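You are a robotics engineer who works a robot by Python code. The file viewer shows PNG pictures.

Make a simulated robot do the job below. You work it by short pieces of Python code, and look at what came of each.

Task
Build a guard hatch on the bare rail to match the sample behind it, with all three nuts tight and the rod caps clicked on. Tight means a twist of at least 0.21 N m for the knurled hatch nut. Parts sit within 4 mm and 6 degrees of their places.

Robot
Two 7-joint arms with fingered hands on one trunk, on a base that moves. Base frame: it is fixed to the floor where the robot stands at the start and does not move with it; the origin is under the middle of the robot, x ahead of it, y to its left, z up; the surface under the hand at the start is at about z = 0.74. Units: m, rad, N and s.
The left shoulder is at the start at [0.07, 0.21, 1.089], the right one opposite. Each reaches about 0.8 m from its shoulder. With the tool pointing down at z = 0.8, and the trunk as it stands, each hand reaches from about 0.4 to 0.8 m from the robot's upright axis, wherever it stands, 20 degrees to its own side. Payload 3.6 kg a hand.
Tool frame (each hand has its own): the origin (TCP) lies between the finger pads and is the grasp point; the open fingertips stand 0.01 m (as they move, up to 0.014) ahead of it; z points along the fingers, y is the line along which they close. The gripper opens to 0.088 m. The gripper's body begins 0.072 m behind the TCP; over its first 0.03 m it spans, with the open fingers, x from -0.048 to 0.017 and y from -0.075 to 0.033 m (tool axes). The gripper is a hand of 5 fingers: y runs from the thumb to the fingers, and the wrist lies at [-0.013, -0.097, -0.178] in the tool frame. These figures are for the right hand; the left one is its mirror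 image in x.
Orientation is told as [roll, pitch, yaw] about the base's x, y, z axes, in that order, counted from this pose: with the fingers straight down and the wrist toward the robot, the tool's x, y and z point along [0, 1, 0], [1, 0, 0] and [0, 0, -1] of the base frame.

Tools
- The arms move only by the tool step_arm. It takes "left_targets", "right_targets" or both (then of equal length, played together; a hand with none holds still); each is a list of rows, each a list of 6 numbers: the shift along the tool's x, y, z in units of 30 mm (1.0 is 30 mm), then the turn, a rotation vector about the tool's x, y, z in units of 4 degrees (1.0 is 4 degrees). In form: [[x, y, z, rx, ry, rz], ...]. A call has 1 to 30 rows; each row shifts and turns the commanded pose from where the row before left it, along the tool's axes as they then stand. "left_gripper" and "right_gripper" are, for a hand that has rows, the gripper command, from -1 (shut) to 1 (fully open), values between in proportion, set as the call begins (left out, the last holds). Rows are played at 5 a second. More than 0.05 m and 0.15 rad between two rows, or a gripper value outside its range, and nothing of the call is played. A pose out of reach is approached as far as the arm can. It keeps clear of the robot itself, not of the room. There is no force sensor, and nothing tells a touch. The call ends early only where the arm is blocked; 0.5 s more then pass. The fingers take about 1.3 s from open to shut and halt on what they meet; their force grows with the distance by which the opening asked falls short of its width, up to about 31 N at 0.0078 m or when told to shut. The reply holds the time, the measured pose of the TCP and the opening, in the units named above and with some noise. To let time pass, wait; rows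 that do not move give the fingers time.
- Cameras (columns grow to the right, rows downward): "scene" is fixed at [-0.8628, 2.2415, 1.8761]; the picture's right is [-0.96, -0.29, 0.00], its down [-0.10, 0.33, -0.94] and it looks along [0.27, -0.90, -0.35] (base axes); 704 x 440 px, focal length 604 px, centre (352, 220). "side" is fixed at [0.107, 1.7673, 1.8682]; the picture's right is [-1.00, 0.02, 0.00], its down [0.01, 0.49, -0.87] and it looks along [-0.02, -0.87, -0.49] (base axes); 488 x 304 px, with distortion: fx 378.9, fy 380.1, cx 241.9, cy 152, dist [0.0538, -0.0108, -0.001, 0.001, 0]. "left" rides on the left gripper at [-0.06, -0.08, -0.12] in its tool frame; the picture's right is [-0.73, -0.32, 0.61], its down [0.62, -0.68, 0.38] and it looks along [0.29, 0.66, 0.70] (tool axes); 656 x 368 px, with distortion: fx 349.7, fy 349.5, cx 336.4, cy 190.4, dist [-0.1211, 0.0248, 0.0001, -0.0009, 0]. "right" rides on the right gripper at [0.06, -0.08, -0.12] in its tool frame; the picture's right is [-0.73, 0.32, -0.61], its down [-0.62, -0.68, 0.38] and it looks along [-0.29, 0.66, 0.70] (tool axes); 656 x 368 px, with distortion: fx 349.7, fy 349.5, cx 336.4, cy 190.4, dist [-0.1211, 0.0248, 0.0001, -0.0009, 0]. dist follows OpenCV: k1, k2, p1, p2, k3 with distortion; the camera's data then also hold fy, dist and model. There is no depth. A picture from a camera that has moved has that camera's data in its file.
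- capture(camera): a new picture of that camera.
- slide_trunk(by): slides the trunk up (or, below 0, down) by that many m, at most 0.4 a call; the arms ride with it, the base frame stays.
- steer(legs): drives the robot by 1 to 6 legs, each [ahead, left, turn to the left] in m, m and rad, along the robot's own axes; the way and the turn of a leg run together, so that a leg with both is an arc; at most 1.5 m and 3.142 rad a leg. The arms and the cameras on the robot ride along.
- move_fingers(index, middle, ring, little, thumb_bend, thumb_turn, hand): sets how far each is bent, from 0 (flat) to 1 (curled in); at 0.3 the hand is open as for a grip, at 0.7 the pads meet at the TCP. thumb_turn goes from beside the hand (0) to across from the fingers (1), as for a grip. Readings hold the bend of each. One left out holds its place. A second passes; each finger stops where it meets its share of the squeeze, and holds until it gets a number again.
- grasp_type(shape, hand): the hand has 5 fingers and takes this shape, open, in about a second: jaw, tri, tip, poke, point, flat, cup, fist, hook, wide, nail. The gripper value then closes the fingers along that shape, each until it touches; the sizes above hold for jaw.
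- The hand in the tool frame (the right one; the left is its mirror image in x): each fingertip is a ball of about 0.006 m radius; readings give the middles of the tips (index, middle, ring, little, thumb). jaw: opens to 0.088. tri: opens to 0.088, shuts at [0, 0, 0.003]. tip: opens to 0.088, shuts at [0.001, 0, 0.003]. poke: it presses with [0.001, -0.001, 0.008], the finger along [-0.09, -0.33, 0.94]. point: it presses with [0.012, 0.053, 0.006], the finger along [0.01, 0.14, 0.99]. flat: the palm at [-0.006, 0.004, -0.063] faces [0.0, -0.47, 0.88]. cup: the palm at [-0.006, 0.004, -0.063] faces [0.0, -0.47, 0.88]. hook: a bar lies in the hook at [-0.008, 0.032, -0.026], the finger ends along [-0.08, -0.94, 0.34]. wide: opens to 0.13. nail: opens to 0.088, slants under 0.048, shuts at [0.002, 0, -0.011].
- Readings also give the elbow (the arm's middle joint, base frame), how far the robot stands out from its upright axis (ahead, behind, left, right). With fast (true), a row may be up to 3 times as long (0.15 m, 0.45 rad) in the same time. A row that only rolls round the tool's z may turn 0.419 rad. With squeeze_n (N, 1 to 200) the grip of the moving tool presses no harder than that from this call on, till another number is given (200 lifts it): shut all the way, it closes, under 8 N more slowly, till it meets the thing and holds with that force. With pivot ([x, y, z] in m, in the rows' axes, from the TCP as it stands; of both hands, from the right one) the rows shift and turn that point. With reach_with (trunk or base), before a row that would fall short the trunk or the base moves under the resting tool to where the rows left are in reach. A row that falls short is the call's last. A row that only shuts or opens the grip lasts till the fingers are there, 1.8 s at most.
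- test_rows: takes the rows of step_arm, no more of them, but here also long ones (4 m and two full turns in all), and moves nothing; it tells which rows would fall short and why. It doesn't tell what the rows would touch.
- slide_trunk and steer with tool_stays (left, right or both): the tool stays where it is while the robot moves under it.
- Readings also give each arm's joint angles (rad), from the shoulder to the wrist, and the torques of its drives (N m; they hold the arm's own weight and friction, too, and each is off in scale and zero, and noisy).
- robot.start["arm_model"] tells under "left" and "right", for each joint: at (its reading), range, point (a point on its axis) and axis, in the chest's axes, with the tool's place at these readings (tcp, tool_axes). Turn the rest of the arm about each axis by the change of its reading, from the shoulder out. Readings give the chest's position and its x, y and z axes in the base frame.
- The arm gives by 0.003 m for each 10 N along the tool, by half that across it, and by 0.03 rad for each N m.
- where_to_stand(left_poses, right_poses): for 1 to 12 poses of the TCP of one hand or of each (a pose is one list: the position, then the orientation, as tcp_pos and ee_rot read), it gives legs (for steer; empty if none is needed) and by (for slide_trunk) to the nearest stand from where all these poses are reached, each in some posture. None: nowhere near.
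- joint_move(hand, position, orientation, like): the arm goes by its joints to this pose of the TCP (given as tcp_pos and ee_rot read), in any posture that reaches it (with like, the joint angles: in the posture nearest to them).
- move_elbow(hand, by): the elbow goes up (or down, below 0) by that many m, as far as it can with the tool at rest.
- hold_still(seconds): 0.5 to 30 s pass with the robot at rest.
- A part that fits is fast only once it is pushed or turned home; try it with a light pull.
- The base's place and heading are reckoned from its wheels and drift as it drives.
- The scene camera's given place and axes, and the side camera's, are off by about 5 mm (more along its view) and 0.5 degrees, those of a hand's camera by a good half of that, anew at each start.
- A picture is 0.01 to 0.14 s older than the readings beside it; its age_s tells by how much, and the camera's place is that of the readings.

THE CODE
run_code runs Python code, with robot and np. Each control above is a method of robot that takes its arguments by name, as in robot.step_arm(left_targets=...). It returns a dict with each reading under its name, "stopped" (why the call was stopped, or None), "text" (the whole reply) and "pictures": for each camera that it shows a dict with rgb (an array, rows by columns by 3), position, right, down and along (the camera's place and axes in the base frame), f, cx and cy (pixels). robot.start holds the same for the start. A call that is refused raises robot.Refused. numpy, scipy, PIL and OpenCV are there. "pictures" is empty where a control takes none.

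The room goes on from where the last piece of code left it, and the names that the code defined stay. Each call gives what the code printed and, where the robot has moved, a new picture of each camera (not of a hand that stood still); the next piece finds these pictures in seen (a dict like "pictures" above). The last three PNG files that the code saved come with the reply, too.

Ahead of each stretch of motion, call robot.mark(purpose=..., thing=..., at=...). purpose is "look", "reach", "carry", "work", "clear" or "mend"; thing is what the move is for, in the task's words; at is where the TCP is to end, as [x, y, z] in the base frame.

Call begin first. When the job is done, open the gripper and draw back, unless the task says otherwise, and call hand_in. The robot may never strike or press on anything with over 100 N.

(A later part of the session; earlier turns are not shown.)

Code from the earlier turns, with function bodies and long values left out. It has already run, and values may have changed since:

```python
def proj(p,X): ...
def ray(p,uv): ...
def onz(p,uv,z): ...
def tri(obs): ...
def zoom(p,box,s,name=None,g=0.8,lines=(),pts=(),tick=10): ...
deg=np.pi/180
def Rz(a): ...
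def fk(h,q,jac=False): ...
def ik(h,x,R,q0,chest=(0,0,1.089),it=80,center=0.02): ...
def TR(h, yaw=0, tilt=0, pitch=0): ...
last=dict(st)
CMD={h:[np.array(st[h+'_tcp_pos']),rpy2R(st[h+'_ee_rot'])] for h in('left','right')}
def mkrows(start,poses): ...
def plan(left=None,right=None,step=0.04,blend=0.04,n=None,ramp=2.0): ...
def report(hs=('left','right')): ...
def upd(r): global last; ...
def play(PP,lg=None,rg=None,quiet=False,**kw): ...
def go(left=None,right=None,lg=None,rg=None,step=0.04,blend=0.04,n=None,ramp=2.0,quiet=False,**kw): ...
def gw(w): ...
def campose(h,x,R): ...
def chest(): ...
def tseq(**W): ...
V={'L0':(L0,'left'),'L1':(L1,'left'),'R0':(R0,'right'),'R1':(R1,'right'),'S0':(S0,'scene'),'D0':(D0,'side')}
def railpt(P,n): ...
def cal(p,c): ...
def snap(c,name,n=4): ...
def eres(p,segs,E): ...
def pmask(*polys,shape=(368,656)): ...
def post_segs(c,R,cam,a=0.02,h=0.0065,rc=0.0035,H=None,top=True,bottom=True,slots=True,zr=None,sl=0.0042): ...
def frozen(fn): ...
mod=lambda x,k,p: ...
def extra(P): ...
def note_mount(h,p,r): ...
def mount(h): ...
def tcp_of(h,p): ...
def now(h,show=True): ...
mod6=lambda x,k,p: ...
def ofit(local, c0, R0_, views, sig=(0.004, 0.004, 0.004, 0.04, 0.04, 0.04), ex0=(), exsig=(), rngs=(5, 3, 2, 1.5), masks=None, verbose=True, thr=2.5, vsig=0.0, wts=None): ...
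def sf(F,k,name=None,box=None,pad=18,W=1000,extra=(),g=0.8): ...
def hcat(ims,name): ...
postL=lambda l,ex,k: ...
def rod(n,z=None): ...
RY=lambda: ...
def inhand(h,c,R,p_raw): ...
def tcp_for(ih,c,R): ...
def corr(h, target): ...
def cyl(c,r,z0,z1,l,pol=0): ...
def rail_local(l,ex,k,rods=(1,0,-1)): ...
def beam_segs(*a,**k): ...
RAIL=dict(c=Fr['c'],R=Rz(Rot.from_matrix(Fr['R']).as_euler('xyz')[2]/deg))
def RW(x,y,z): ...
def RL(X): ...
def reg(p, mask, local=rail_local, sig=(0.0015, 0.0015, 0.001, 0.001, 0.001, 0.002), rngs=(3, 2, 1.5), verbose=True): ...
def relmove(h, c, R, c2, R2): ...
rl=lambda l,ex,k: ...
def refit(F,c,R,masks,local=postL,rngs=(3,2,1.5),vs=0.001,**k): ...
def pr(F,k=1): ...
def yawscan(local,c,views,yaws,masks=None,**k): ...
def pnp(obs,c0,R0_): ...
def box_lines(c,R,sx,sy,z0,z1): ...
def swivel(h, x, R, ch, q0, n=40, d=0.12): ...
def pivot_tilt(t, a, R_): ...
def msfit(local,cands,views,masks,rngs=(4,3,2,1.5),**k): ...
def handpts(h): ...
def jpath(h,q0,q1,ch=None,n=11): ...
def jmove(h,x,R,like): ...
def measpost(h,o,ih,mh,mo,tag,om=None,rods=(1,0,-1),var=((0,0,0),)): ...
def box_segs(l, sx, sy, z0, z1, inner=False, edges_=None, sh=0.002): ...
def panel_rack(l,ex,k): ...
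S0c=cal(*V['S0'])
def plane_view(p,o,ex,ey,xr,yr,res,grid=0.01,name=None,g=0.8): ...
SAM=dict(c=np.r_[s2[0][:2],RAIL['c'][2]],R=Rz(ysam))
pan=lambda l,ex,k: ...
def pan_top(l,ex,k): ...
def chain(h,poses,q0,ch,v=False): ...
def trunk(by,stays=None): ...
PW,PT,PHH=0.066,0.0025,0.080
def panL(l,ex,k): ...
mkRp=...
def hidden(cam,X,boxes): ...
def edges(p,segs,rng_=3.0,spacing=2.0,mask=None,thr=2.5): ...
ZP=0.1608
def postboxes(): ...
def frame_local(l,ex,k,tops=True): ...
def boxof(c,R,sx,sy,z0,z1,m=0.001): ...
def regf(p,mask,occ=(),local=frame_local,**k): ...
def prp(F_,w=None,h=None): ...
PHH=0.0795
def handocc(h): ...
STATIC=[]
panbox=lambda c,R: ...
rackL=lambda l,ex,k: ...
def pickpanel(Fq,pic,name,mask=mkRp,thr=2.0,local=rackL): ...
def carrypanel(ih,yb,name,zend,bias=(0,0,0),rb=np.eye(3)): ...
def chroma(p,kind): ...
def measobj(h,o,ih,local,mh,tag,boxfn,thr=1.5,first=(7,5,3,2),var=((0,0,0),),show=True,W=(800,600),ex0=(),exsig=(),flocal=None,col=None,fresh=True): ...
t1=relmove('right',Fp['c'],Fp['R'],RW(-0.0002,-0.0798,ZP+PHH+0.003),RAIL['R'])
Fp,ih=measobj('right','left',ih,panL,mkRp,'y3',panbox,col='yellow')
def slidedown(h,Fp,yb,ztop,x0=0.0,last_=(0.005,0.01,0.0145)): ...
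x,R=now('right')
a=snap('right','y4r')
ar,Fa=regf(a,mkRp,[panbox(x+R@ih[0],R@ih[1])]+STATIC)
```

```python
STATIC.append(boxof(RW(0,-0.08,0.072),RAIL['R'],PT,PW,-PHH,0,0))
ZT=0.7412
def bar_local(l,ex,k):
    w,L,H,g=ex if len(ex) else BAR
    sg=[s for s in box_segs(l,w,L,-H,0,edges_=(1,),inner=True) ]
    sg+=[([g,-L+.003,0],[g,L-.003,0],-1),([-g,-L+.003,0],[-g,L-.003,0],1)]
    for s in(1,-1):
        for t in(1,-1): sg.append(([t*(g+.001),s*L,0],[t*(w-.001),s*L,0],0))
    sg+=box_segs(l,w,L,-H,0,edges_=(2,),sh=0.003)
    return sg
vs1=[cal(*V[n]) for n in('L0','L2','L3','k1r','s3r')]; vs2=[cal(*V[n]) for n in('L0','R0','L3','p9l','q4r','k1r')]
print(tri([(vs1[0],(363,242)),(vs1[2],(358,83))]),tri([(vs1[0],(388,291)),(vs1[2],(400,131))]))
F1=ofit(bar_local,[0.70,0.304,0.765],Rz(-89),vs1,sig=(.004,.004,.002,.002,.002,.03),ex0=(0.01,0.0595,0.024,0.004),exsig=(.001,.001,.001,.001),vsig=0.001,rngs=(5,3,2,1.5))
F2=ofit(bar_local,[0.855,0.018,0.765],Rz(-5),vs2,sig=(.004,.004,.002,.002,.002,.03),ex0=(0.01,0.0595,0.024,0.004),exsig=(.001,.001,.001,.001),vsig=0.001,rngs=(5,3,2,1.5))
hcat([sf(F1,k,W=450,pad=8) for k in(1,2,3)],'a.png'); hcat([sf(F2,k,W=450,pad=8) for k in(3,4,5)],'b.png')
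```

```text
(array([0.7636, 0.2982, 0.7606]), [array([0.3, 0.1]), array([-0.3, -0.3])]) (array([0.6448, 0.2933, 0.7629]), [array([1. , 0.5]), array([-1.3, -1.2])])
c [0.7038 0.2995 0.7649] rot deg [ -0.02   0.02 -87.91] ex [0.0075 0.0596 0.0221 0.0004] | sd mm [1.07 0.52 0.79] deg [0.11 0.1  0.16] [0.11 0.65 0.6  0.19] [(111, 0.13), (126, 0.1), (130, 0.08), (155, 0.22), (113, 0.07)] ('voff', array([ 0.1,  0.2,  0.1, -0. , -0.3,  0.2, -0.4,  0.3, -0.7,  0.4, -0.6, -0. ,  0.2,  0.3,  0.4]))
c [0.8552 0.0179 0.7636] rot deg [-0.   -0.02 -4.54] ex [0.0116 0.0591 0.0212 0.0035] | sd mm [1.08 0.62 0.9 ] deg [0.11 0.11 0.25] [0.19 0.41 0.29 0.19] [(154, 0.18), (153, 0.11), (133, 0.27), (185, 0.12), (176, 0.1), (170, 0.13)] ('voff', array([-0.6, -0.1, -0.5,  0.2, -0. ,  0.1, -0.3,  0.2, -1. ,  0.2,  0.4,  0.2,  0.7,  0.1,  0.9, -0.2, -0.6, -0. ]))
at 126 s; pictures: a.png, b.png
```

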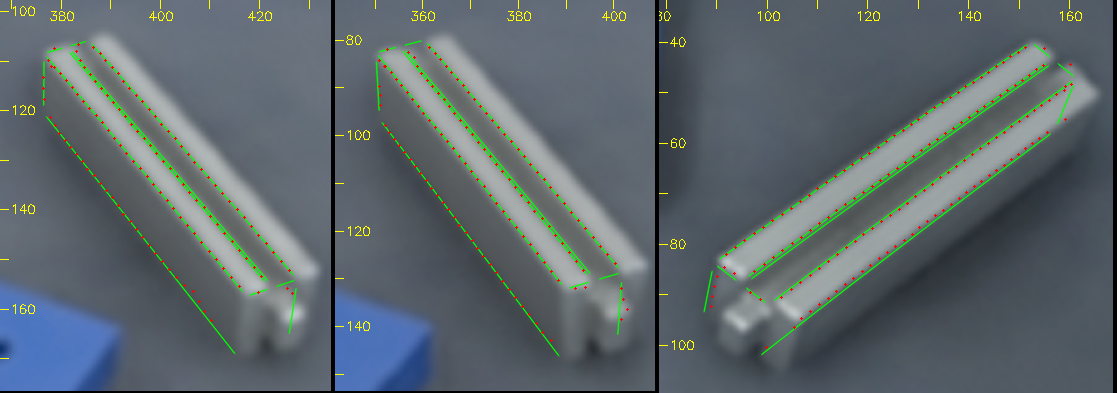

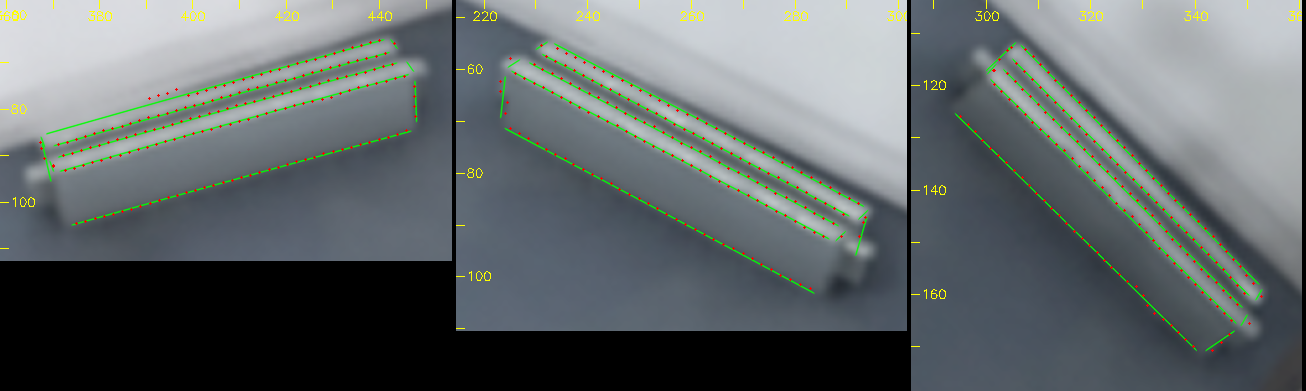

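```python
BAR=(0.011,0.0593,0.023,0.0038)
F1=ofit(bar_local,[0.7038,0.296,0.7642],Rz(-87.9),vs1,sig=(.004,.004,.001,.002,.002,.03),vsig=0.001,rngs=(3,2,1.5))
F2=ofit(bar_local,[0.8552,0.018,0.7642],Rz(-4.5),vs2,sig=(.004,.004,.001,.002,.002,.03),vsig=0.001,rngs=(3,2,1.5))
R8c=cal(*V['R8']); R9c=cal(*V['R9']); D0c=cal(*V['D0'])
def ony(p,uv,y):
    v=ray(p,uv); return p['position']+v*(y-p['position'][1])/v[1]
print('column',ony(D0c,(265,180),-0.05),ony(D0c,(265,180),0.05),'table edge',onz(D0c,(205,200),ZT))
# blue pipe
def lineplane(p,a,b):
    n=np.cross(ray(p,a),ray(p,b)); return n/np.linalg.norm(n),p['position']
pl=[lineplane(R8c,(408,3),(386,135)),lineplane(S0c,(209,3),(217,130)),lineplane(D0c,(112,3),(128,110))]
A=np.array([n[:2] for n,c in pl]); b=np.array([n@c-n[2]*1.0 for n,c in pl]); print('pipe',np.linalg.lstsq(A,b,rcond=None)[0])
print('table far edge',onz(cal(*V['k1r']),(190,3),ZT),onz(cal(*V['k1r']),(300,102),ZT))
hcat([zoom(R8c,(180,180,480,368),3.2),sf(F1,3,W=400)],'a.png')
def segd(a,b,c,d):
    t=np.linspace(0,1,25)[:,None]; P=a+(b-a)*t; Q=c+(d-c)*t; return np.linalg.norm(P[:,None]-Q[None],axis=2).min()
def armclear(P):
    # P: joint points (base frame); least distance of upper arm and forearm axes to rods and sample
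    ob=[(RW(0,0.16*i,0),RW(0,0.16*i,0.235)) for i in(1,0,-1)]+[(SAM['c']+SAM['R']@[0,0.2,0.22],SAM['c']+SAM['R']@[0,-0.2,0.22]),(SAM['c']+SAM['R']@[0,0.16,0.0],SAM['c']+SAM['R']@[0,0.16,0.22])]
    return [round(min(segd(P[i],P[j],*o) for o in ob),3) for i,j in((1,3),(3,5))]
ch=np.array([0.28,0.04,1.27])
for h,x,R in(('right',(0.852,0.018,0.756),TR('right',-4.5,0,10)),('left',(0.7038,0.296,0.756),TR('left',-88))):
    q,e,m,P=ik(h,x,R,last[h+'_joint angles'],ch,it=150); print(h,q,e)
    for qq,mm,el in swivel(h,x,R,ch,q,n=6,d=0.15): print('   ',qq,mm,el,armclear(fk(h,qq)[2]+ch))
```

```text
c [0.7053 0.2958 0.7646] rot deg [ -0.     0.01 -87.92] ex [] | sd mm [0.87 0.51 0.64] deg [0.11 0.1  0.14] [] [(135, 0.17), (158, 0.08), (161, 0.08), (188, 0.16), (169, 0.16)] ('voff', array([-0.1,  0.3,  0.1, -0.1, -0.4,  0.2, -0.4,  0.2, -0.7,  0.2, -0.4, -0. ,  0.6,  0.3,  0.9]))
c [0.8555 0.0178 0.7636] rot deg [-0.01 -0.06 -4.52] ex [] | sd mm [0.89 0.61 0.69] deg [0.11 0.11 0.28] [] [(154, 0.38), (154, 0.32), (132, 0.42), (185, 0.26), (176, 0.25), (171, 0.28)] ('voff', array([-0.7, -0.1, -0.6,  0.1,  0. ,  0. , -0.2,  0.1, -0.8,  0.3,  0.4,  0.1,  0.7,  0.1,  0.8, -0.2, -0.6, -0.1]))
column [-0.0595 -0.05    0.672 ] [-0.0504  0.05    0.7377] table edge [0.2616 0.2301 0.7412]
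pipe [ 0.8997 -0.8461]
table far edge [0.9091 0.3405 0.7412] [0.908  0.0903 0.7412]
right [ 0.7324  0.1453 -1.4113  1.0168 -0.0872 -0.9185  1.5235] 4.573978101675565e-16
    [ 0.32 -0.19 -0.37  1.02 -0.62 -0.72  0.8 ] 0.21 [ 0.47 -0.1   1.  ] [np.float64(0.062), np.float64(0.067)]
    [ 0.38 -0.09 -0.57  1.02 -0.52 -0.78  0.95] 0.31 [ 0.48 -0.13  1.  ] [np.float64(0.038), np.float64(0.043)]
    [ 0.45 -0.   -0.78  1.02 -0.41 -0.83  1.1 ] 0.4 [ 0.5  -0.15  1.  ] [np.float64(0.022), np.float64(0.032)]
    [ 0.53  0.07 -0.99  1.02 -0.31 -0.87  1.24] 0.47 [ 0.52 -0.17  1.01] [np.float64(0.031), np.float64(0.043)]
    [ 0.63  0.12 -1.2   1.02 -0.2  -0.9   1.38] 0.51 [ 0.54 -0.18  1.03] [np.float64(0.054), np.float64(0.065)]
    [ 0.73  0.15 -1.41  1.02 -0.09 -0.92  1.52] 0.5 [ 0.56 -0.19  1.05] [np.float64(0.077), np.float64(0.087)]
    [ 0.73  0.15 -1.41  1.02 -0.09 -0.92  1.52] 0.5 [ 0.56 -0.19  1.05] [np.float64(0.077), np.float64(0.087)]
    [ 0.84  0.15 -1.63  1.02  0.02 -0.92  1.66] 0.49 [ 0.58 -0.19  1.06] [np.float64(0.1), np.float64(0.111)]
    [ 0.95  0.13 -1.84  1.02  0.13 -0.91  1.81] 0.5 [ 0.59 -0.18  1.08] [np.float64(0.122), np.float64(0.135)]
    [ 1.05  0.09 -2.05  1.02  0.24 -0.89  1.95] 0.5 [ 0.61 -0.17  1.11] [np.float64(0.142), np.float64(0.13)]
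    [ 1.14  0.03 -2.26  1.02  0.35 -0.86  2.09] 0.3 [ 0.62 -0.16  1.13] [np.float64(0.159), np.float64(0.127)]
    [ 1.22 -0.05 -2.47  1.02  0.46 -0.81  2.24] 0.1 [ 0.63 -0.14  1.14] [np.float64(0.174), np.float64(0.126)]
left [ 0.635   0.876  -1.2518  1.2666  1.9079 -0.8574 -1.5991] 1.6713271547180804e-16
    [ 0.2   0.5  -0.23  1.27  1.19 -1.38 -1.61] 0.03 [0.43 0.39 1.01] [np.float64(0.219), np.float64(0.24)]
    [ 0.24  0.61 -0.42  1.27  1.34 -1.27 -1.57] 0.15 [0.44 0.42 1.03] [np.float64(0.235), np.float64(0.26)]
    [ 0.31  0.71 -0.62  1.27  1.49 -1.15 -1.55] 0.26 [0.45 0.44 1.05] [np.float64(0.248), np.float64(0.277)]
    [ 0.4   0.78 -0.83  1.27  1.63 -1.04 -1.55] 0.37 [0.46 0.45 1.06] [np.float64(0.257), np.float64(0.286)]
    [ 0.51  0.84 -1.04  1.27  1.77 -0.95 -1.57] 0.47 [0.47 0.46 1.08] [np.float64(0.264), np.float64(0.296)]
    [ 0.63  0.88 -1.25  1.27  1.91 -0.86 -1.6 ] 0.56 [0.48 0.47 1.1 ] [np.float64(0.269), np.float64(0.303)]
    [ 0.63  0.88 -1.25  1.27  1.91 -0.86 -1.6 ] 0.56 [0.48 0.47 1.1 ] [np.float64(0.269), np.float64(0.303)]
    [ 0.76  0.89 -1.46  1.27  2.05 -0.78 -1.65] 0.63 [0.5  0.47 1.12] [np.float64(0.272), np.float64(0.307)]
    [ 0.88  0.89 -1.67  1.27  2.2  -0.71 -1.71] 0.66 [0.51 0.47 1.13] [np.float64(0.275), np.float64(0.309)]
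    [ 1.    0.88 -1.86  1.27  2.37 -0.65 -1.79] 0.49 [0.53 0.47 1.15] [np.float64(0.277), np.float64(0.313)]
    [ 1.1   0.85 -2.04  1.27  2.55 -0.6  -1.89] 0.31 [0.54 0.46 1.16] [np.float64(0.278), np.float64(0.314)]
    [ 1.19  0.82 -2.21  1.27  2.75 -0.57 -2.01] 0.12 [0.55 0.46 1.17] [np.float64(0.279), np.float64(0.316)]
at 126 s; pictures: a.png
```

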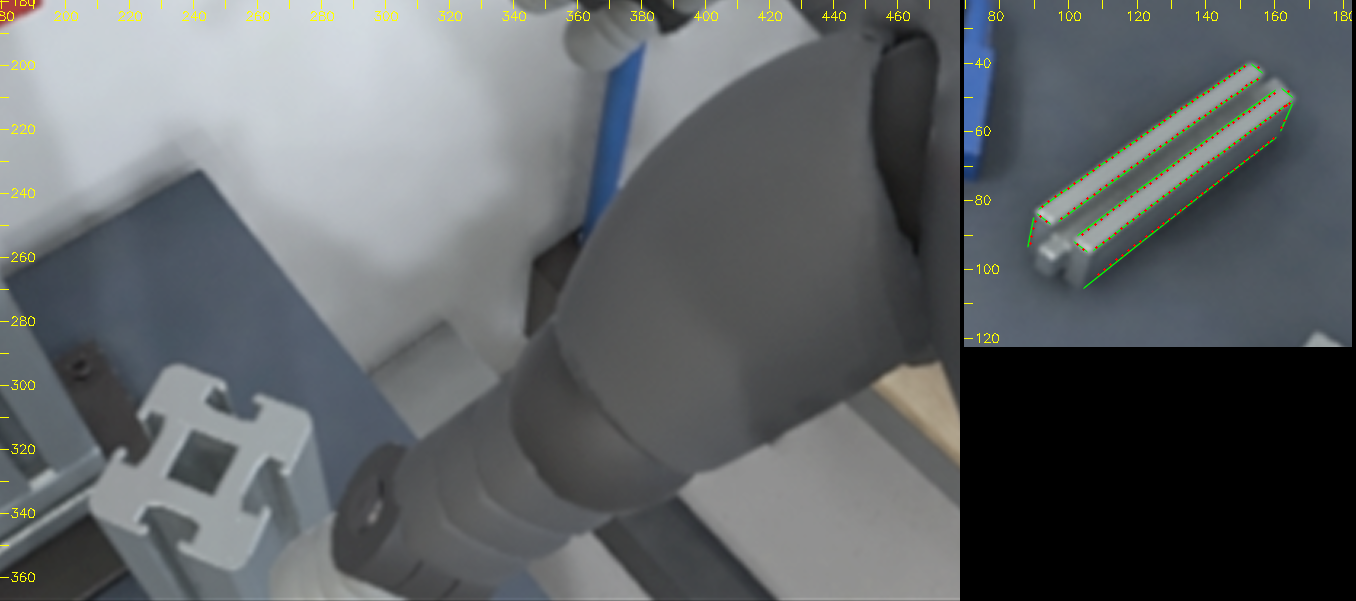

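```python
x,R=CMD['right']
robot.mark(purpose='clear',thing='yellow panel',at=[0.52,-0.03,1.10])
play({'right':[(x,R)]*2},rg=gw(0.026),quiet=True)
T1=TR('left',-87.9); T2=TR('right',-4.5,0,8)
wr=[((x[0],x[1],1.09),R),((0.53,-0.032,1.11),T2)]
wl=[((0.45,0.246,1.11),T1)]
PP=plan(wl,wr,blend=0.04,step=0.04); r=robot.test_rows(**{h+'_targets':mkrows(CMD[h],PP[h]) for h in PP}); print(len(PP['right']),r['text'][:200])
def steer(legs,stays=None):
    b0=np.array(last['robot x, y, heading'])
    r=upd(robot.steer(legs=legs,**({'tool_stays':stays} if stays else {}))); b1=np.array(last['robot x, y, heading'])
    dR=Rz((b1[2]-b0[2])/deg)
    for h in CMD:
        if stays not in(h,'both'): CMD[h]=[np.r_[b1[:2],0]+dR@(CMD[h][0]-np.r_[b0[:2],0]),dR@CMD[h][1]]
    print('t',last['time_s'],'base',b1,'chest',last['chest position']); report(); return r
if r['text'].startswith('every'):
    play(PP,lg=gw(0.042),rg=gw(0.04))
    robot.mark(purpose='reach',thing='cross bars',at=[0.705,0.296,0.756])
    steer([[0.25,0.05,0.0]])
    a=snap('left','L10'); b=snap('right','R13')
    zoom(a,(0,0,656,368),2,'a.png',tick=20,lines=box_lines(F1['c'],F1['R'],.011,.0593,-.023,0)+box_lines(F2['c'],F2['R'],.011,.0593,-.023,0))
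    zoom(b,(0,0,656,368),2,'b.png',tick=20,lines=box_lines(F1['c'],F1['R'],.011,.0593,-.023,0)+box_lines(F2['c'],F2['R'],.011,.0593,-.023,0))
```

```text
11 every row is in reach
left fingertips at the last pose, as now bent (base frame): [[0.445, 0.204, 1.108], [0.459, 0.204, 1.108], [0.471, 0.253, 1.158], [0.48, 0.254, 1.163], [0.449, 0.289, 1.109]]
rig
t 131.2 chest [0.0039, 0.0013, 1.271]
left pos [0.4508 0.2482 1.1112] rpy [ -0.1   0.3 -88.1] w 0.0411 | meas-cmd mm [0.8 2.2 1.2] deg [ 0.28  0.12 -0.22] q [1.92, 1.196, -1.934, 1.834, 2.236, -1.145, -1.066] elb [0.2029, 0.488, 1.3085]
right pos [ 0.5356 -0.0358  1.1099] rpy [ 0.1 -7.9 -4.6] w 0.0383 | meas-cmd mm [ 5.6 -3.8 -0.1] deg [ 0.12  0.08 -0.07] q [2.025, 0.382, -2.059, 1.963, 1.021, -1.222, 1.833] elb [0.3427, -0.3008, 1.3873]
t 133.7 base [ 0.2485  0.0474 -0.    ] chest [0.2556, 0.0491, 1.2694]
left pos [0.7035 0.2947 1.1099] rpy [ -0.2   0.2 -88.2] w 0.0411 | meas-cmd mm [ 7.1 -0.6 -0.1] deg [ 0.17  0.18 -0.16] q [1.92, 1.196, -1.934, 1.834, 2.238, -1.145, -1.066] elb [0.4534, 0.5339, 1.3057]
right pos [0.7863 0.0121 1.1102] rpy [-0.1 -7.8 -4.6] w 0.0383 | meas-cmd mm [10.5 -5.   0.2] deg [-0.04  0.21 -0.03] q [2.025, 0.382, -2.059, 1.963, 1.023, -1.222, 1.831] elb [0.5902, -0.2532, 1.3878]
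at 134 s; pictures: scene, right, left, side, a.png, b.png
```

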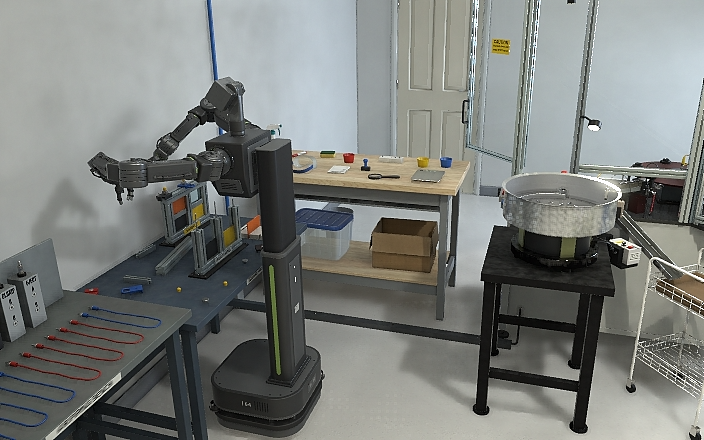

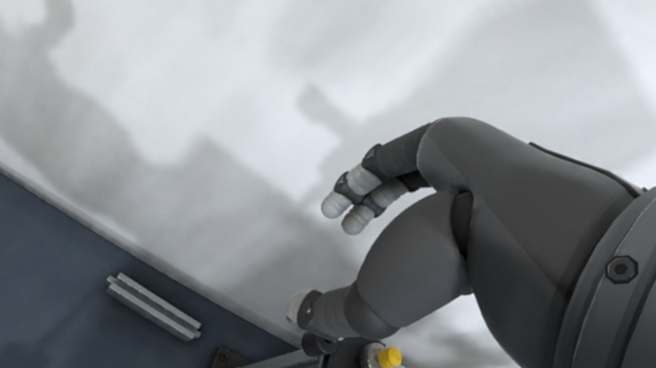

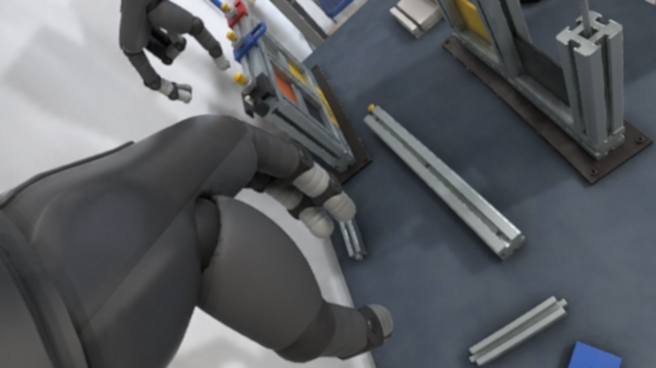

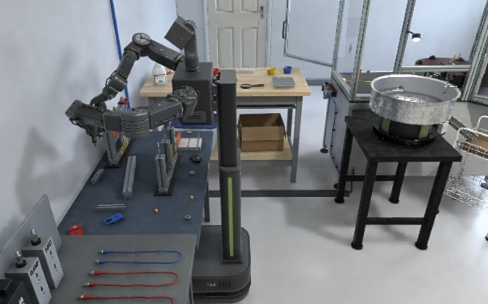

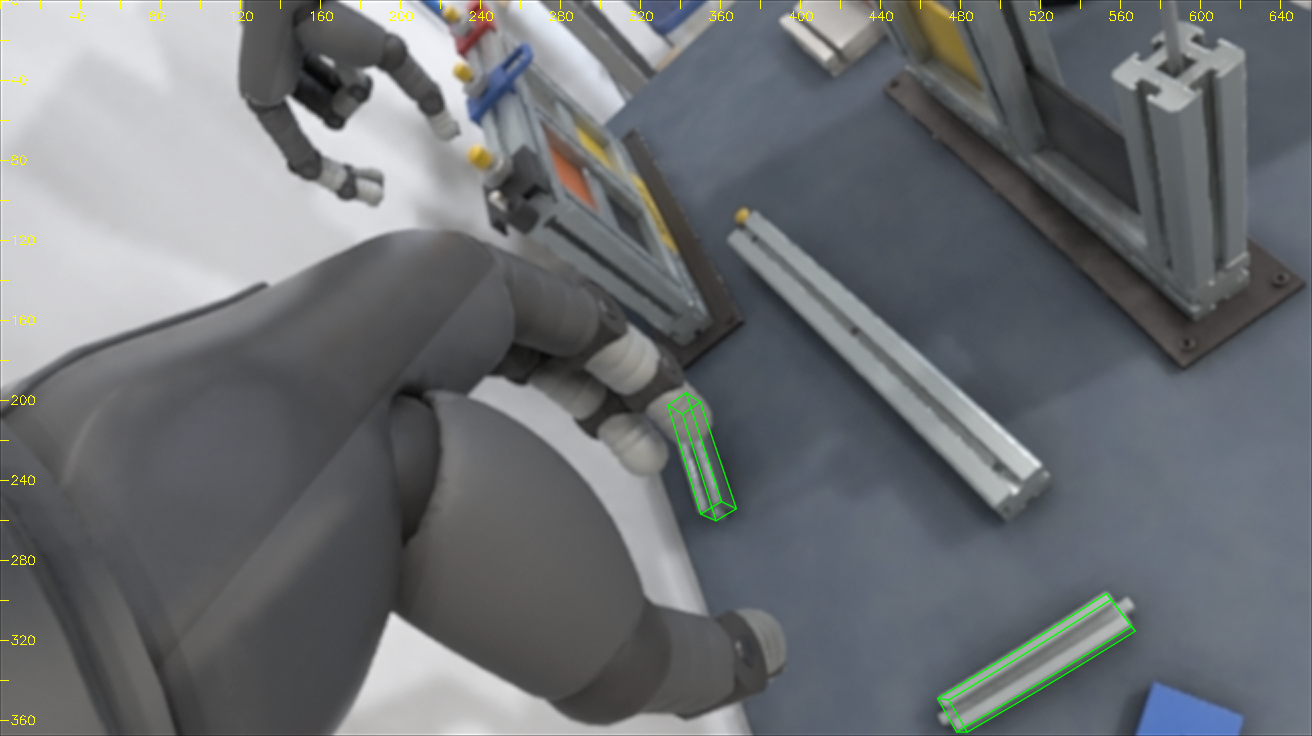

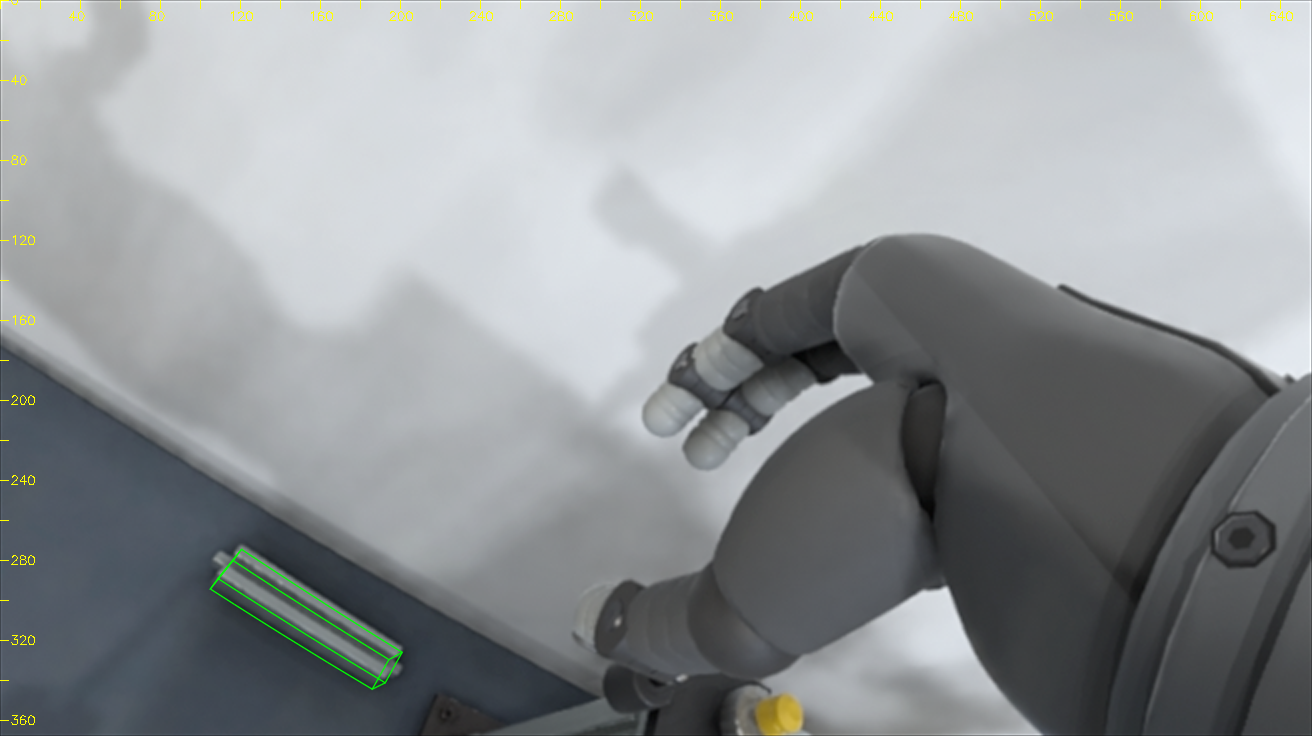

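```python
def rebase(h):
    x,R=now(h,False); CMD[h]=[x,CMD[h][1]]
for h in CMD: rebase(h)
def armpts(h):
    C=np.array(last['chest axes']).T; return chest()+fk(h,last[h+'_joint angles'])[2]@C.T
g1=F1['c']+[0,0,-0.0115]-T1@[0,-0.003,0.003]; g2=F2['c']+[0,0,-0.0115]-T2@[0,-0.003,0.003]
wl=[(g1+[0,0,0.07],T1)]; wr=[((0.835,0.02,1.0),T2),(g2+[-0.004,0,0.10],T2)]
PP=plan(wl,wr,blend=0.06,step=0.035,ramp=3); r=robot.test_rows(**{h+'_targets':mkrows(CMD[h],PP[h]) for h in PP}); print(len(PP['right']),r['text'][:200])
if r['text'].startswith('every'):
    play(PP); print(armclear(armpts('right')),armclear(armpts('left'))); now('left');now('right')
    a=snap('left','L11'); b=snap('right','R14')
    mkLo=pmask([(0,100),(250,110),(320,150),(362,200),(340,245),(310,240),(340,295),(400,300),(400,345),(330,368),(0,368)])
    mkRo=pmask([(656,100),(430,105),(355,150),(312,200),(335,240),(355,245),(345,285),(283,288),(283,335),(370,350),(470,310),(480,368),(656,368)])
    G1=ofit(bar_local,F1['c'],F1['R'],[a],sig=(.004,.004,.0007,.002,.002,.02),masks=[mkLo],ex0=BAR,exsig=(.0005,.0005,.0005,.0005),rngs=(4,3,2,1.5))
    G2=ofit(bar_local,F2['c'],F2['R'],[b],sig=(.004,.004,.0007,.002,.002,.02),masks=[mkRo],ex0=BAR,exsig=(.0005,.0005,.0005,.0005),rngs=(4,3,2,1.5))
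    hcat([sf(G1,0,W=700),sf(G2,0,W=700)],'a.png')
```

```text
12 every row is in reach
left fingertips at the last pose, as now bent (base frame): [[0.698, 0.268, 0.822], [0.712, 0.267, 0.823], [0.725, 0.3, 0.873], [0.735, 0.302, 0.878], [0.703, 0.322, 0.824]]
righ
t 136.7 chest [0.2548, 0.0489, 1.2686]
left pos [0.7044 0.2929 0.8263] rpy [ -0.1   0.2 -88.2] w 0.0411 | meas-cmd mm [-1.   0.1  0.2] deg [ 0.17  0.06 -0.28] q [1.234, 0.944, -1.96, 1.445, 2.297, -0.682, -1.585] elb [0.5057, 0.4902, 1.1934]
right pos [0.851 0.017 0.855] rpy [ 0.  -8.  -4.8] w 0.0383 | meas-cmd mm [-3.1 -0.6 -0.5] deg [ 0.    0.04 -0.31] q [1.312, 0.218, -2.044, 1.319, 0.482, -0.991, 1.827] elb [0.6115, -0.2048, 1.1772]
[np.float64(0.19), np.float64(0.12)] [np.float64(0.3), np.float64(0.321)]
left cam-implied [0.7024 0.2914 0.8257] -cmd mm [-3.  -1.4 -0.3] deg [ 0.16  0.15 -0.28]
right cam-implied [0.8509 0.0169 0.8547] -cmd mm [-3.2 -0.7 -0.9] deg [ 0.05  0.02 -0.25]
c [0.7038 0.2951 0.7645] rot deg [ -0.01   0.01 -87.67] ex [0.0107 0.0592 0.0229 0.0043] | sd mm [0.5  0.28 0.68] deg [0.11 0.11 0.16] [0.09 0.47 0.4  0.09] [(214, 0.1)] 
c [0.8564 0.0172 0.7636] rot deg [-0.   -0.08 -4.44] ex [0.0111 0.0594 0.0226 0.0041] | sd mm [0.33 0.34 0.65] deg [0.11 0.11 0.11] [0.09 0.29 0.31 0.08] [(297, 0.09)]
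at 137 s; pictures: scene, right, left, side, a.png
```

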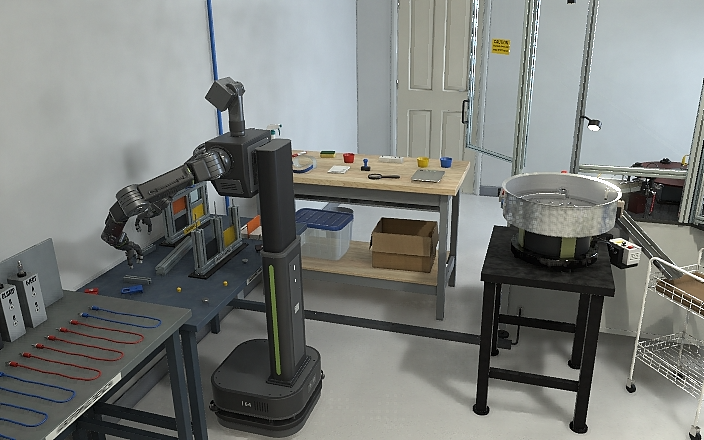

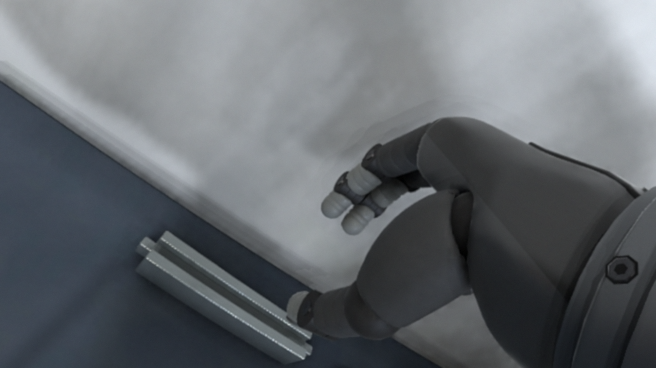

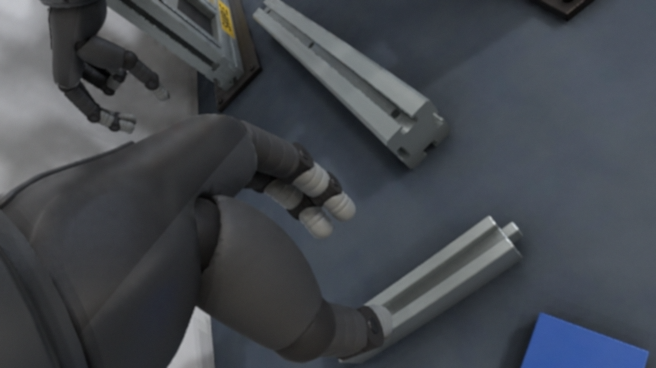

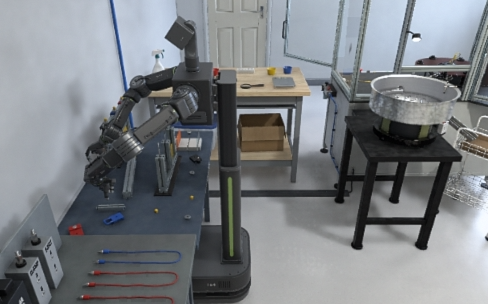

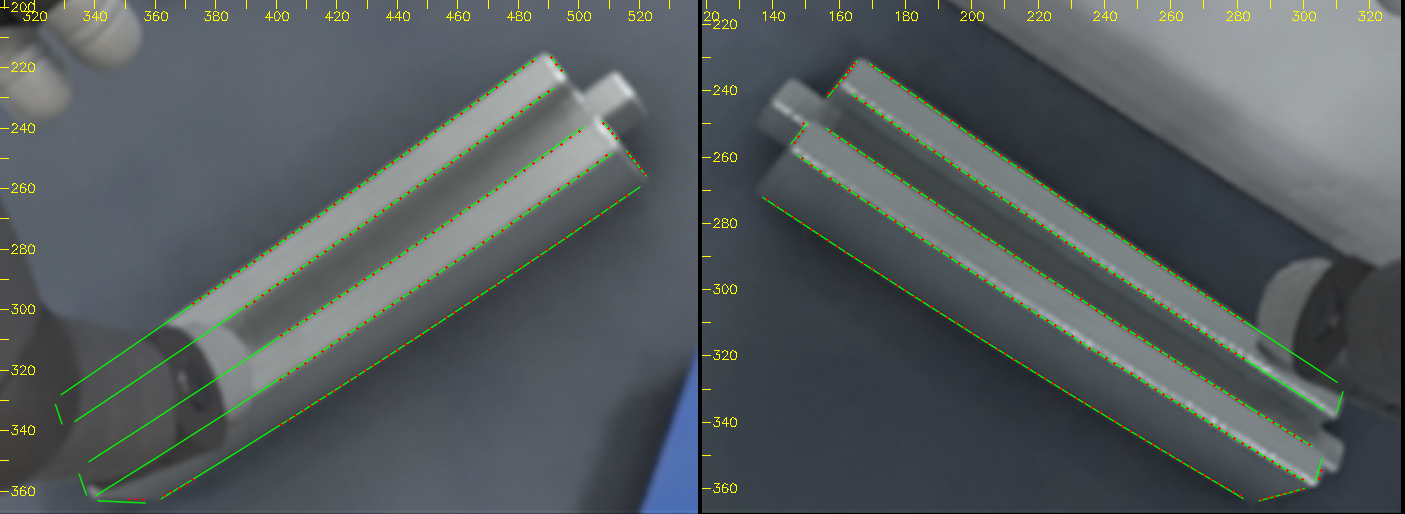

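```python
BAR=(0.011,0.0593,0.023,0.0042)
g1=G1['c']+[0,0,-0.0115]-T1@[0,-0.003,0.003]; g2=G2['c']+[0,0,-0.0095]-T2@[0,-0.003,0.003]
tl=corr('left',(g1,TR('left',-87.7))); tr_=corr('right',(g2,T2))
ok=tseq(left=[tl],right=[tr_])
if ok:
    robot.mark(purpose='reach',thing='cross bars',at=g1.tolist())
    go([tl],[(tr_[0]+[0,0,0.03],tr_[1]),tr_],step=0.025); print(armclear(armpts('right'))); now('left');now('right')
    play({h:[tuple(CMD[h])] for h in CMD},lg=-1,rg=-1,squeeze_n=15); print(last['left_fingertips'],last['right_fingertips'])
    a=snap('left','L12'); b=snap('right','R15')
    zoom(a,(200,100,560,368),3,'a.png',lines=box_lines(G1['c'],G1['R'],.011,.0593,-.023,0)); zoom(b,(130,100,490,368),3,'b.png',lines=box_lines(G2['c'],G2['R'],.011,.0593,-.023,0))
```

```text
every row is in reach
t 138.7 chest [0.2547, 0.0492, 1.2687]
left pos [0.7041 0.2937 0.7557] rpy [  0.1  -0.1 -87.8] w 0.0411 | meas-cmd mm [-2.8  0.2 -0.6] deg [ 0.05  0.08 -0.42] q [1.045, 0.801, -1.902, 1.175, 2.435, -0.674, -1.803] elb [0.5188, 0.4562, 1.1454]
right pos [0.8586 0.0158 0.7566] rpy [ 0.1 -7.8 -4.3] w 0.0383 | meas-cmd mm [-3.5 -1.9 -1.8] deg [ 0.12  0.17 -0.04] q [1.077, 0.047, -2.075, 0.846, 0.382, -0.745, 1.845] elb [0.5846, -0.1517, 1.1117]
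[np.float64(0.133), np.float64(0.128)]
left cam-implied [0.705  0.2917 0.7563] -cmd mm [-1.9 -1.8 -0. ] deg [ 0.06  0.09 -0.34]
right cam-implied [0.86   0.0165 0.7562] -cmd mm [-2.1 -1.2 -2.2] deg [ 0.08  0.11 -0.03]
t 140.7 chest [0.2548, 0.049, 1.2687]
left pos [0.7042 0.2936 0.7558] rpy [  0.1  -0.1 -87.8] w 0.0136 | meas-cmd mm [-2.7  0.1 -0.5] deg [ 0.05  0.08 -0.42] q [1.045, 0.801, -1.902, 1.176, 2.435, -0.674, -1.803] elb [0.5188, 0.4562, 1.1454]
right pos [0.8586 0.0156 0.7566] rpy [ 0.1 -7.8 -4.2] w 0.0134 | meas-cmd mm [-3.5 -2.1 -1.8] deg [0.12 0.17 0.08] q [1.077, 0.049, -2.075, 0.848, 0.382, -0.744, 1.843] elb [0.5846, -0.1517, 1.1117]
[[-0.0077, 0.0125, 0.0042], [0.0071, 0.0131, 0.0027], [0.0207, -0.0059, -0.0513], [0.0299, -0.0062, -0.0552], [-0.0004, -0.017, 0.0026]] [[0.007, 0.01, 0.0041], [-0.0085, 0.0108, 0.0023], [-0.021, -0.0058, -0.0508], [-0.0296, -0.0061, -0.0563], [0.0003, -0.0188, 0.0029]]
at 141 s; pictures: scene, right, left, side, a.png, b.png
```

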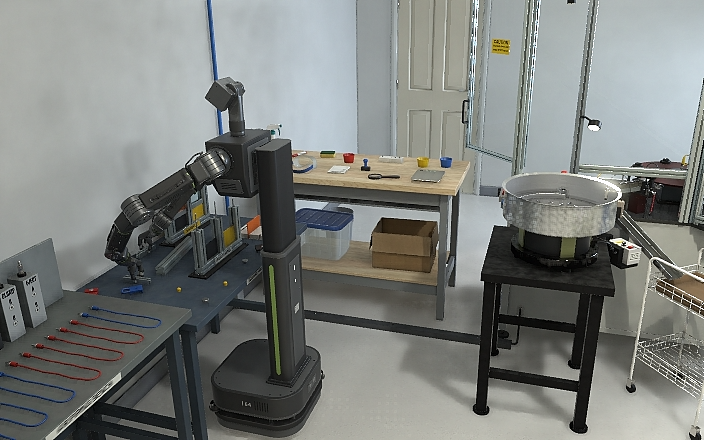

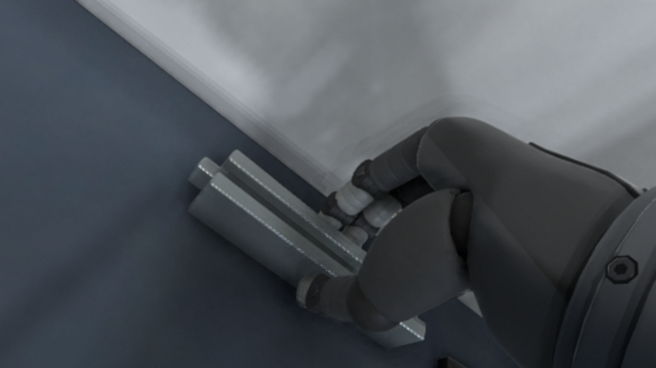

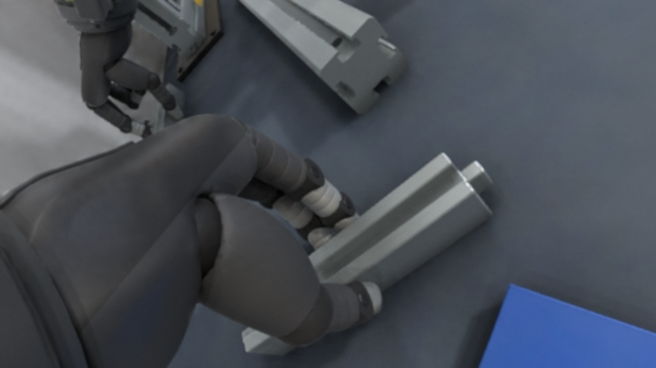

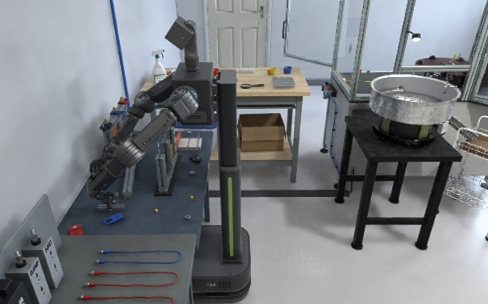

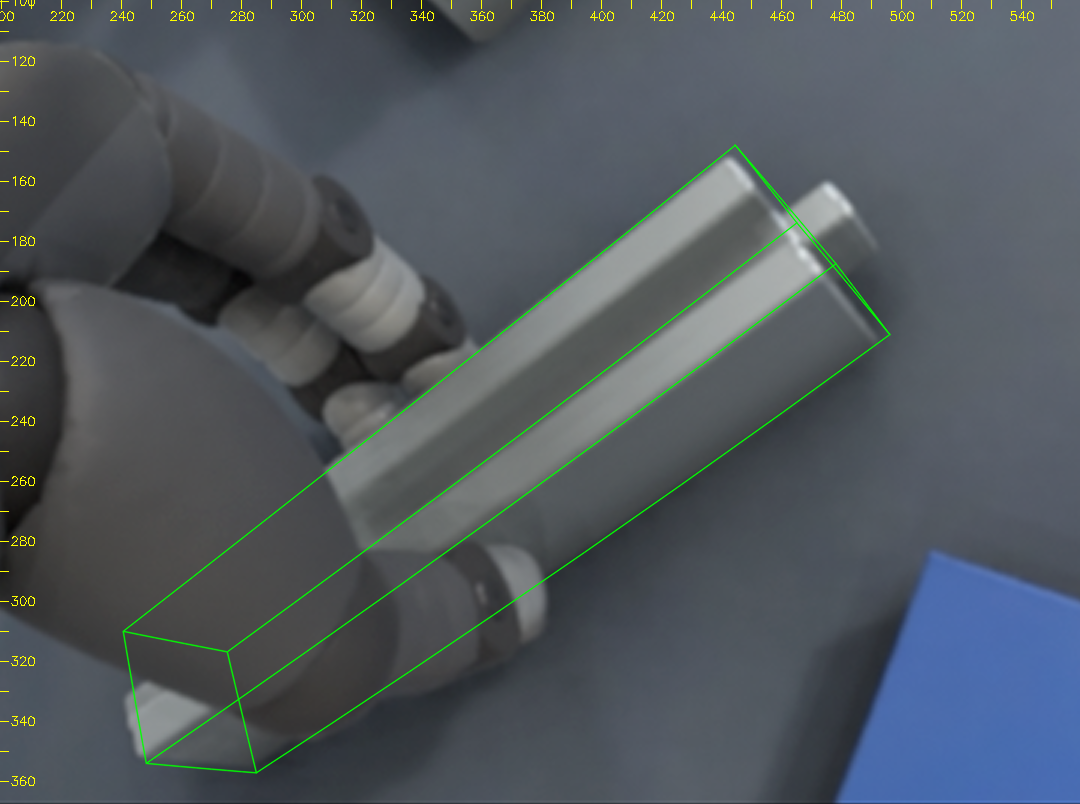

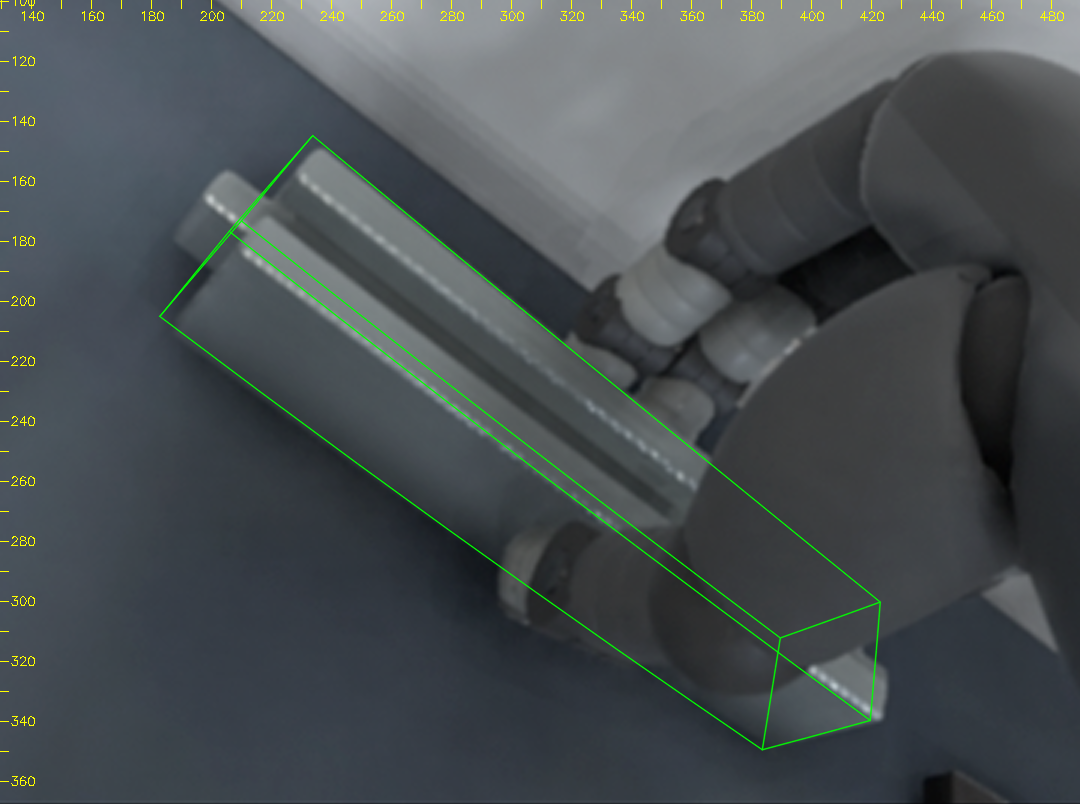

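```python
def bar_local(l,ex,k):
    w,L,H,g=BAR; tl_,tw,tz0,tz1=ex if len(ex) else TONG
    sg=[s for s in box_segs(l,w,L,-H,0,edges_=(1,),inner=True) ]
    if abs(l[0])<l[2]*1.3: sg+=[([g,-L+.003,0],[g,L-.003,0],-1),([-g,-L+.003,0],[-g,L-.003,0],1)]
    for s in(1,-1):
        for t in(1,-1): sg.append(([t*(g+.001),s*L,0],[t*(w-.001),s*L,0],0))
        if l[1]*s>L-0.035:
            c=np.array([0,s*(L+tl_/2),0]); sg+=[(A+c,B+c,p_) for A,B,p_ in box_segs(l-c,tw,tl_/2,tz0,tz1,sh=0.001) if s*(A[1]+B[1])/2>-tl_/2+1e-4 and max(A[2],B[2])>tz0+1e-4]
    sg+=box_segs(l,w,L,-H,0,edges_=(2,),sh=0.003)
    return sg
TONG=(0.0062,0.003,-0.017,-0.0065)
mkLb=pmask([(0,100),(250,110),(325,158),(360,205),(358,218),(310,256),(326,280),(380,276),(386,310),(330,335),(296,348),(245,326),(190,310),(170,368),(0,368)])
mkRb=pmask([(656,100),(430,105),(345,160),(314,205),(318,216),(366,254),(356,272),(296,272),(290,305),(345,330),(400,336),(420,312),(470,295),(480,368),(656,368)])
H1=ofit(bar_local,G1['c'],G1['R'],[a],sig=(.003,.003,.003,.03,.03,.03),masks=[mkLb],ex0=TONG,exsig=(.001,.0005,.001,.001),rngs=(6,4,3,2,1.5),thr=1.5)
H2=ofit(bar_local,G2['c'],G2['R'],[b],sig=(.003,.003,.003,.03,.03,.03),masks=[mkRb],ex0=TONG,exsig=(.001,.0005,.001,.001),rngs=(6,4,3,2,1.5),thr=1.5)
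hcat([sf(H1,0,W=700),sf(H2,0,W=700)],'a.png')
ihL=inhand('left',H1['c'],H1['R'],V['L12'][0]); ihR=inhand('right',H2['c'],H2['R'],V['R15'][0]); print(ihL,ihR)
for x,R in [((0.50,-0.16,1.12),TR('right',30,0,10)),((0.50,-0.15,1.10),TR('right',45,0,15)),((0.52,-0.14,1.09),TR('right',30,15,10)),((0.50,-0.16,1.13),TR('right',60,0,30))]:
    c=campose('right',np.array(x),R); print(np.round(proj(c,[RW(0,0.14,0.17),RW(0,0.02,0.17),RW(0,0.14,0.08),RW(0,0.02,0.08)])).tolist())
```

```text
c [0.7051 0.2942 0.7637] rot deg [  0.26  -0.   -88.39] ex [ 0.0073  0.0031 -0.017  -0.0063] | sd mm [0.11 0.27 0.44] deg [0.42 0.45 0.27] [0.21 0.39 1.   0.63] [(209, 0.12)] 
c [0.8556 0.0157 0.7644] rot deg [ 0.22 -1.36 -3.14] ex [ 0.0071  0.0031 -0.017  -0.0059] | sd mm [0.3  0.14 0.37] deg [0.38 0.39 0.3 ] [0.25 0.44 1.   0.56] [(222, 0.24)] 
(array([ 0.0001, -0.0025, -0.0073]), array([[-0.0117,  0.9999, -0.0039],
       [ 0.9999,  0.0117,  0.0018],
       [ 0.0019, -0.0039, -1.    ]])) (array([ 0.0005, -0.0027, -0.009 ]), array([[ 0.0168,  0.9999, -0.0031],
       [ 0.9935, -0.0164,  0.1125],
       [ 0.1124, -0.005 , -0.9936]]))
[[18.0, 37.0], [61.0, 151.0], [9.0, 105.0], [47.0, 206.0]]
[[101.0, 55.0], [114.0, 153.0], [76.0, 117.0], [85.0, 211.0]]
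[[49.0, 109.0], [93.0, 209.0], [55.0, 176.0], [95.0, 268.0]]
[[117.0, 142.0], [110.0, 217.0], [83.0, 195.0], [70.0, 275.0]]
at 141 s; pictures: a.png
```

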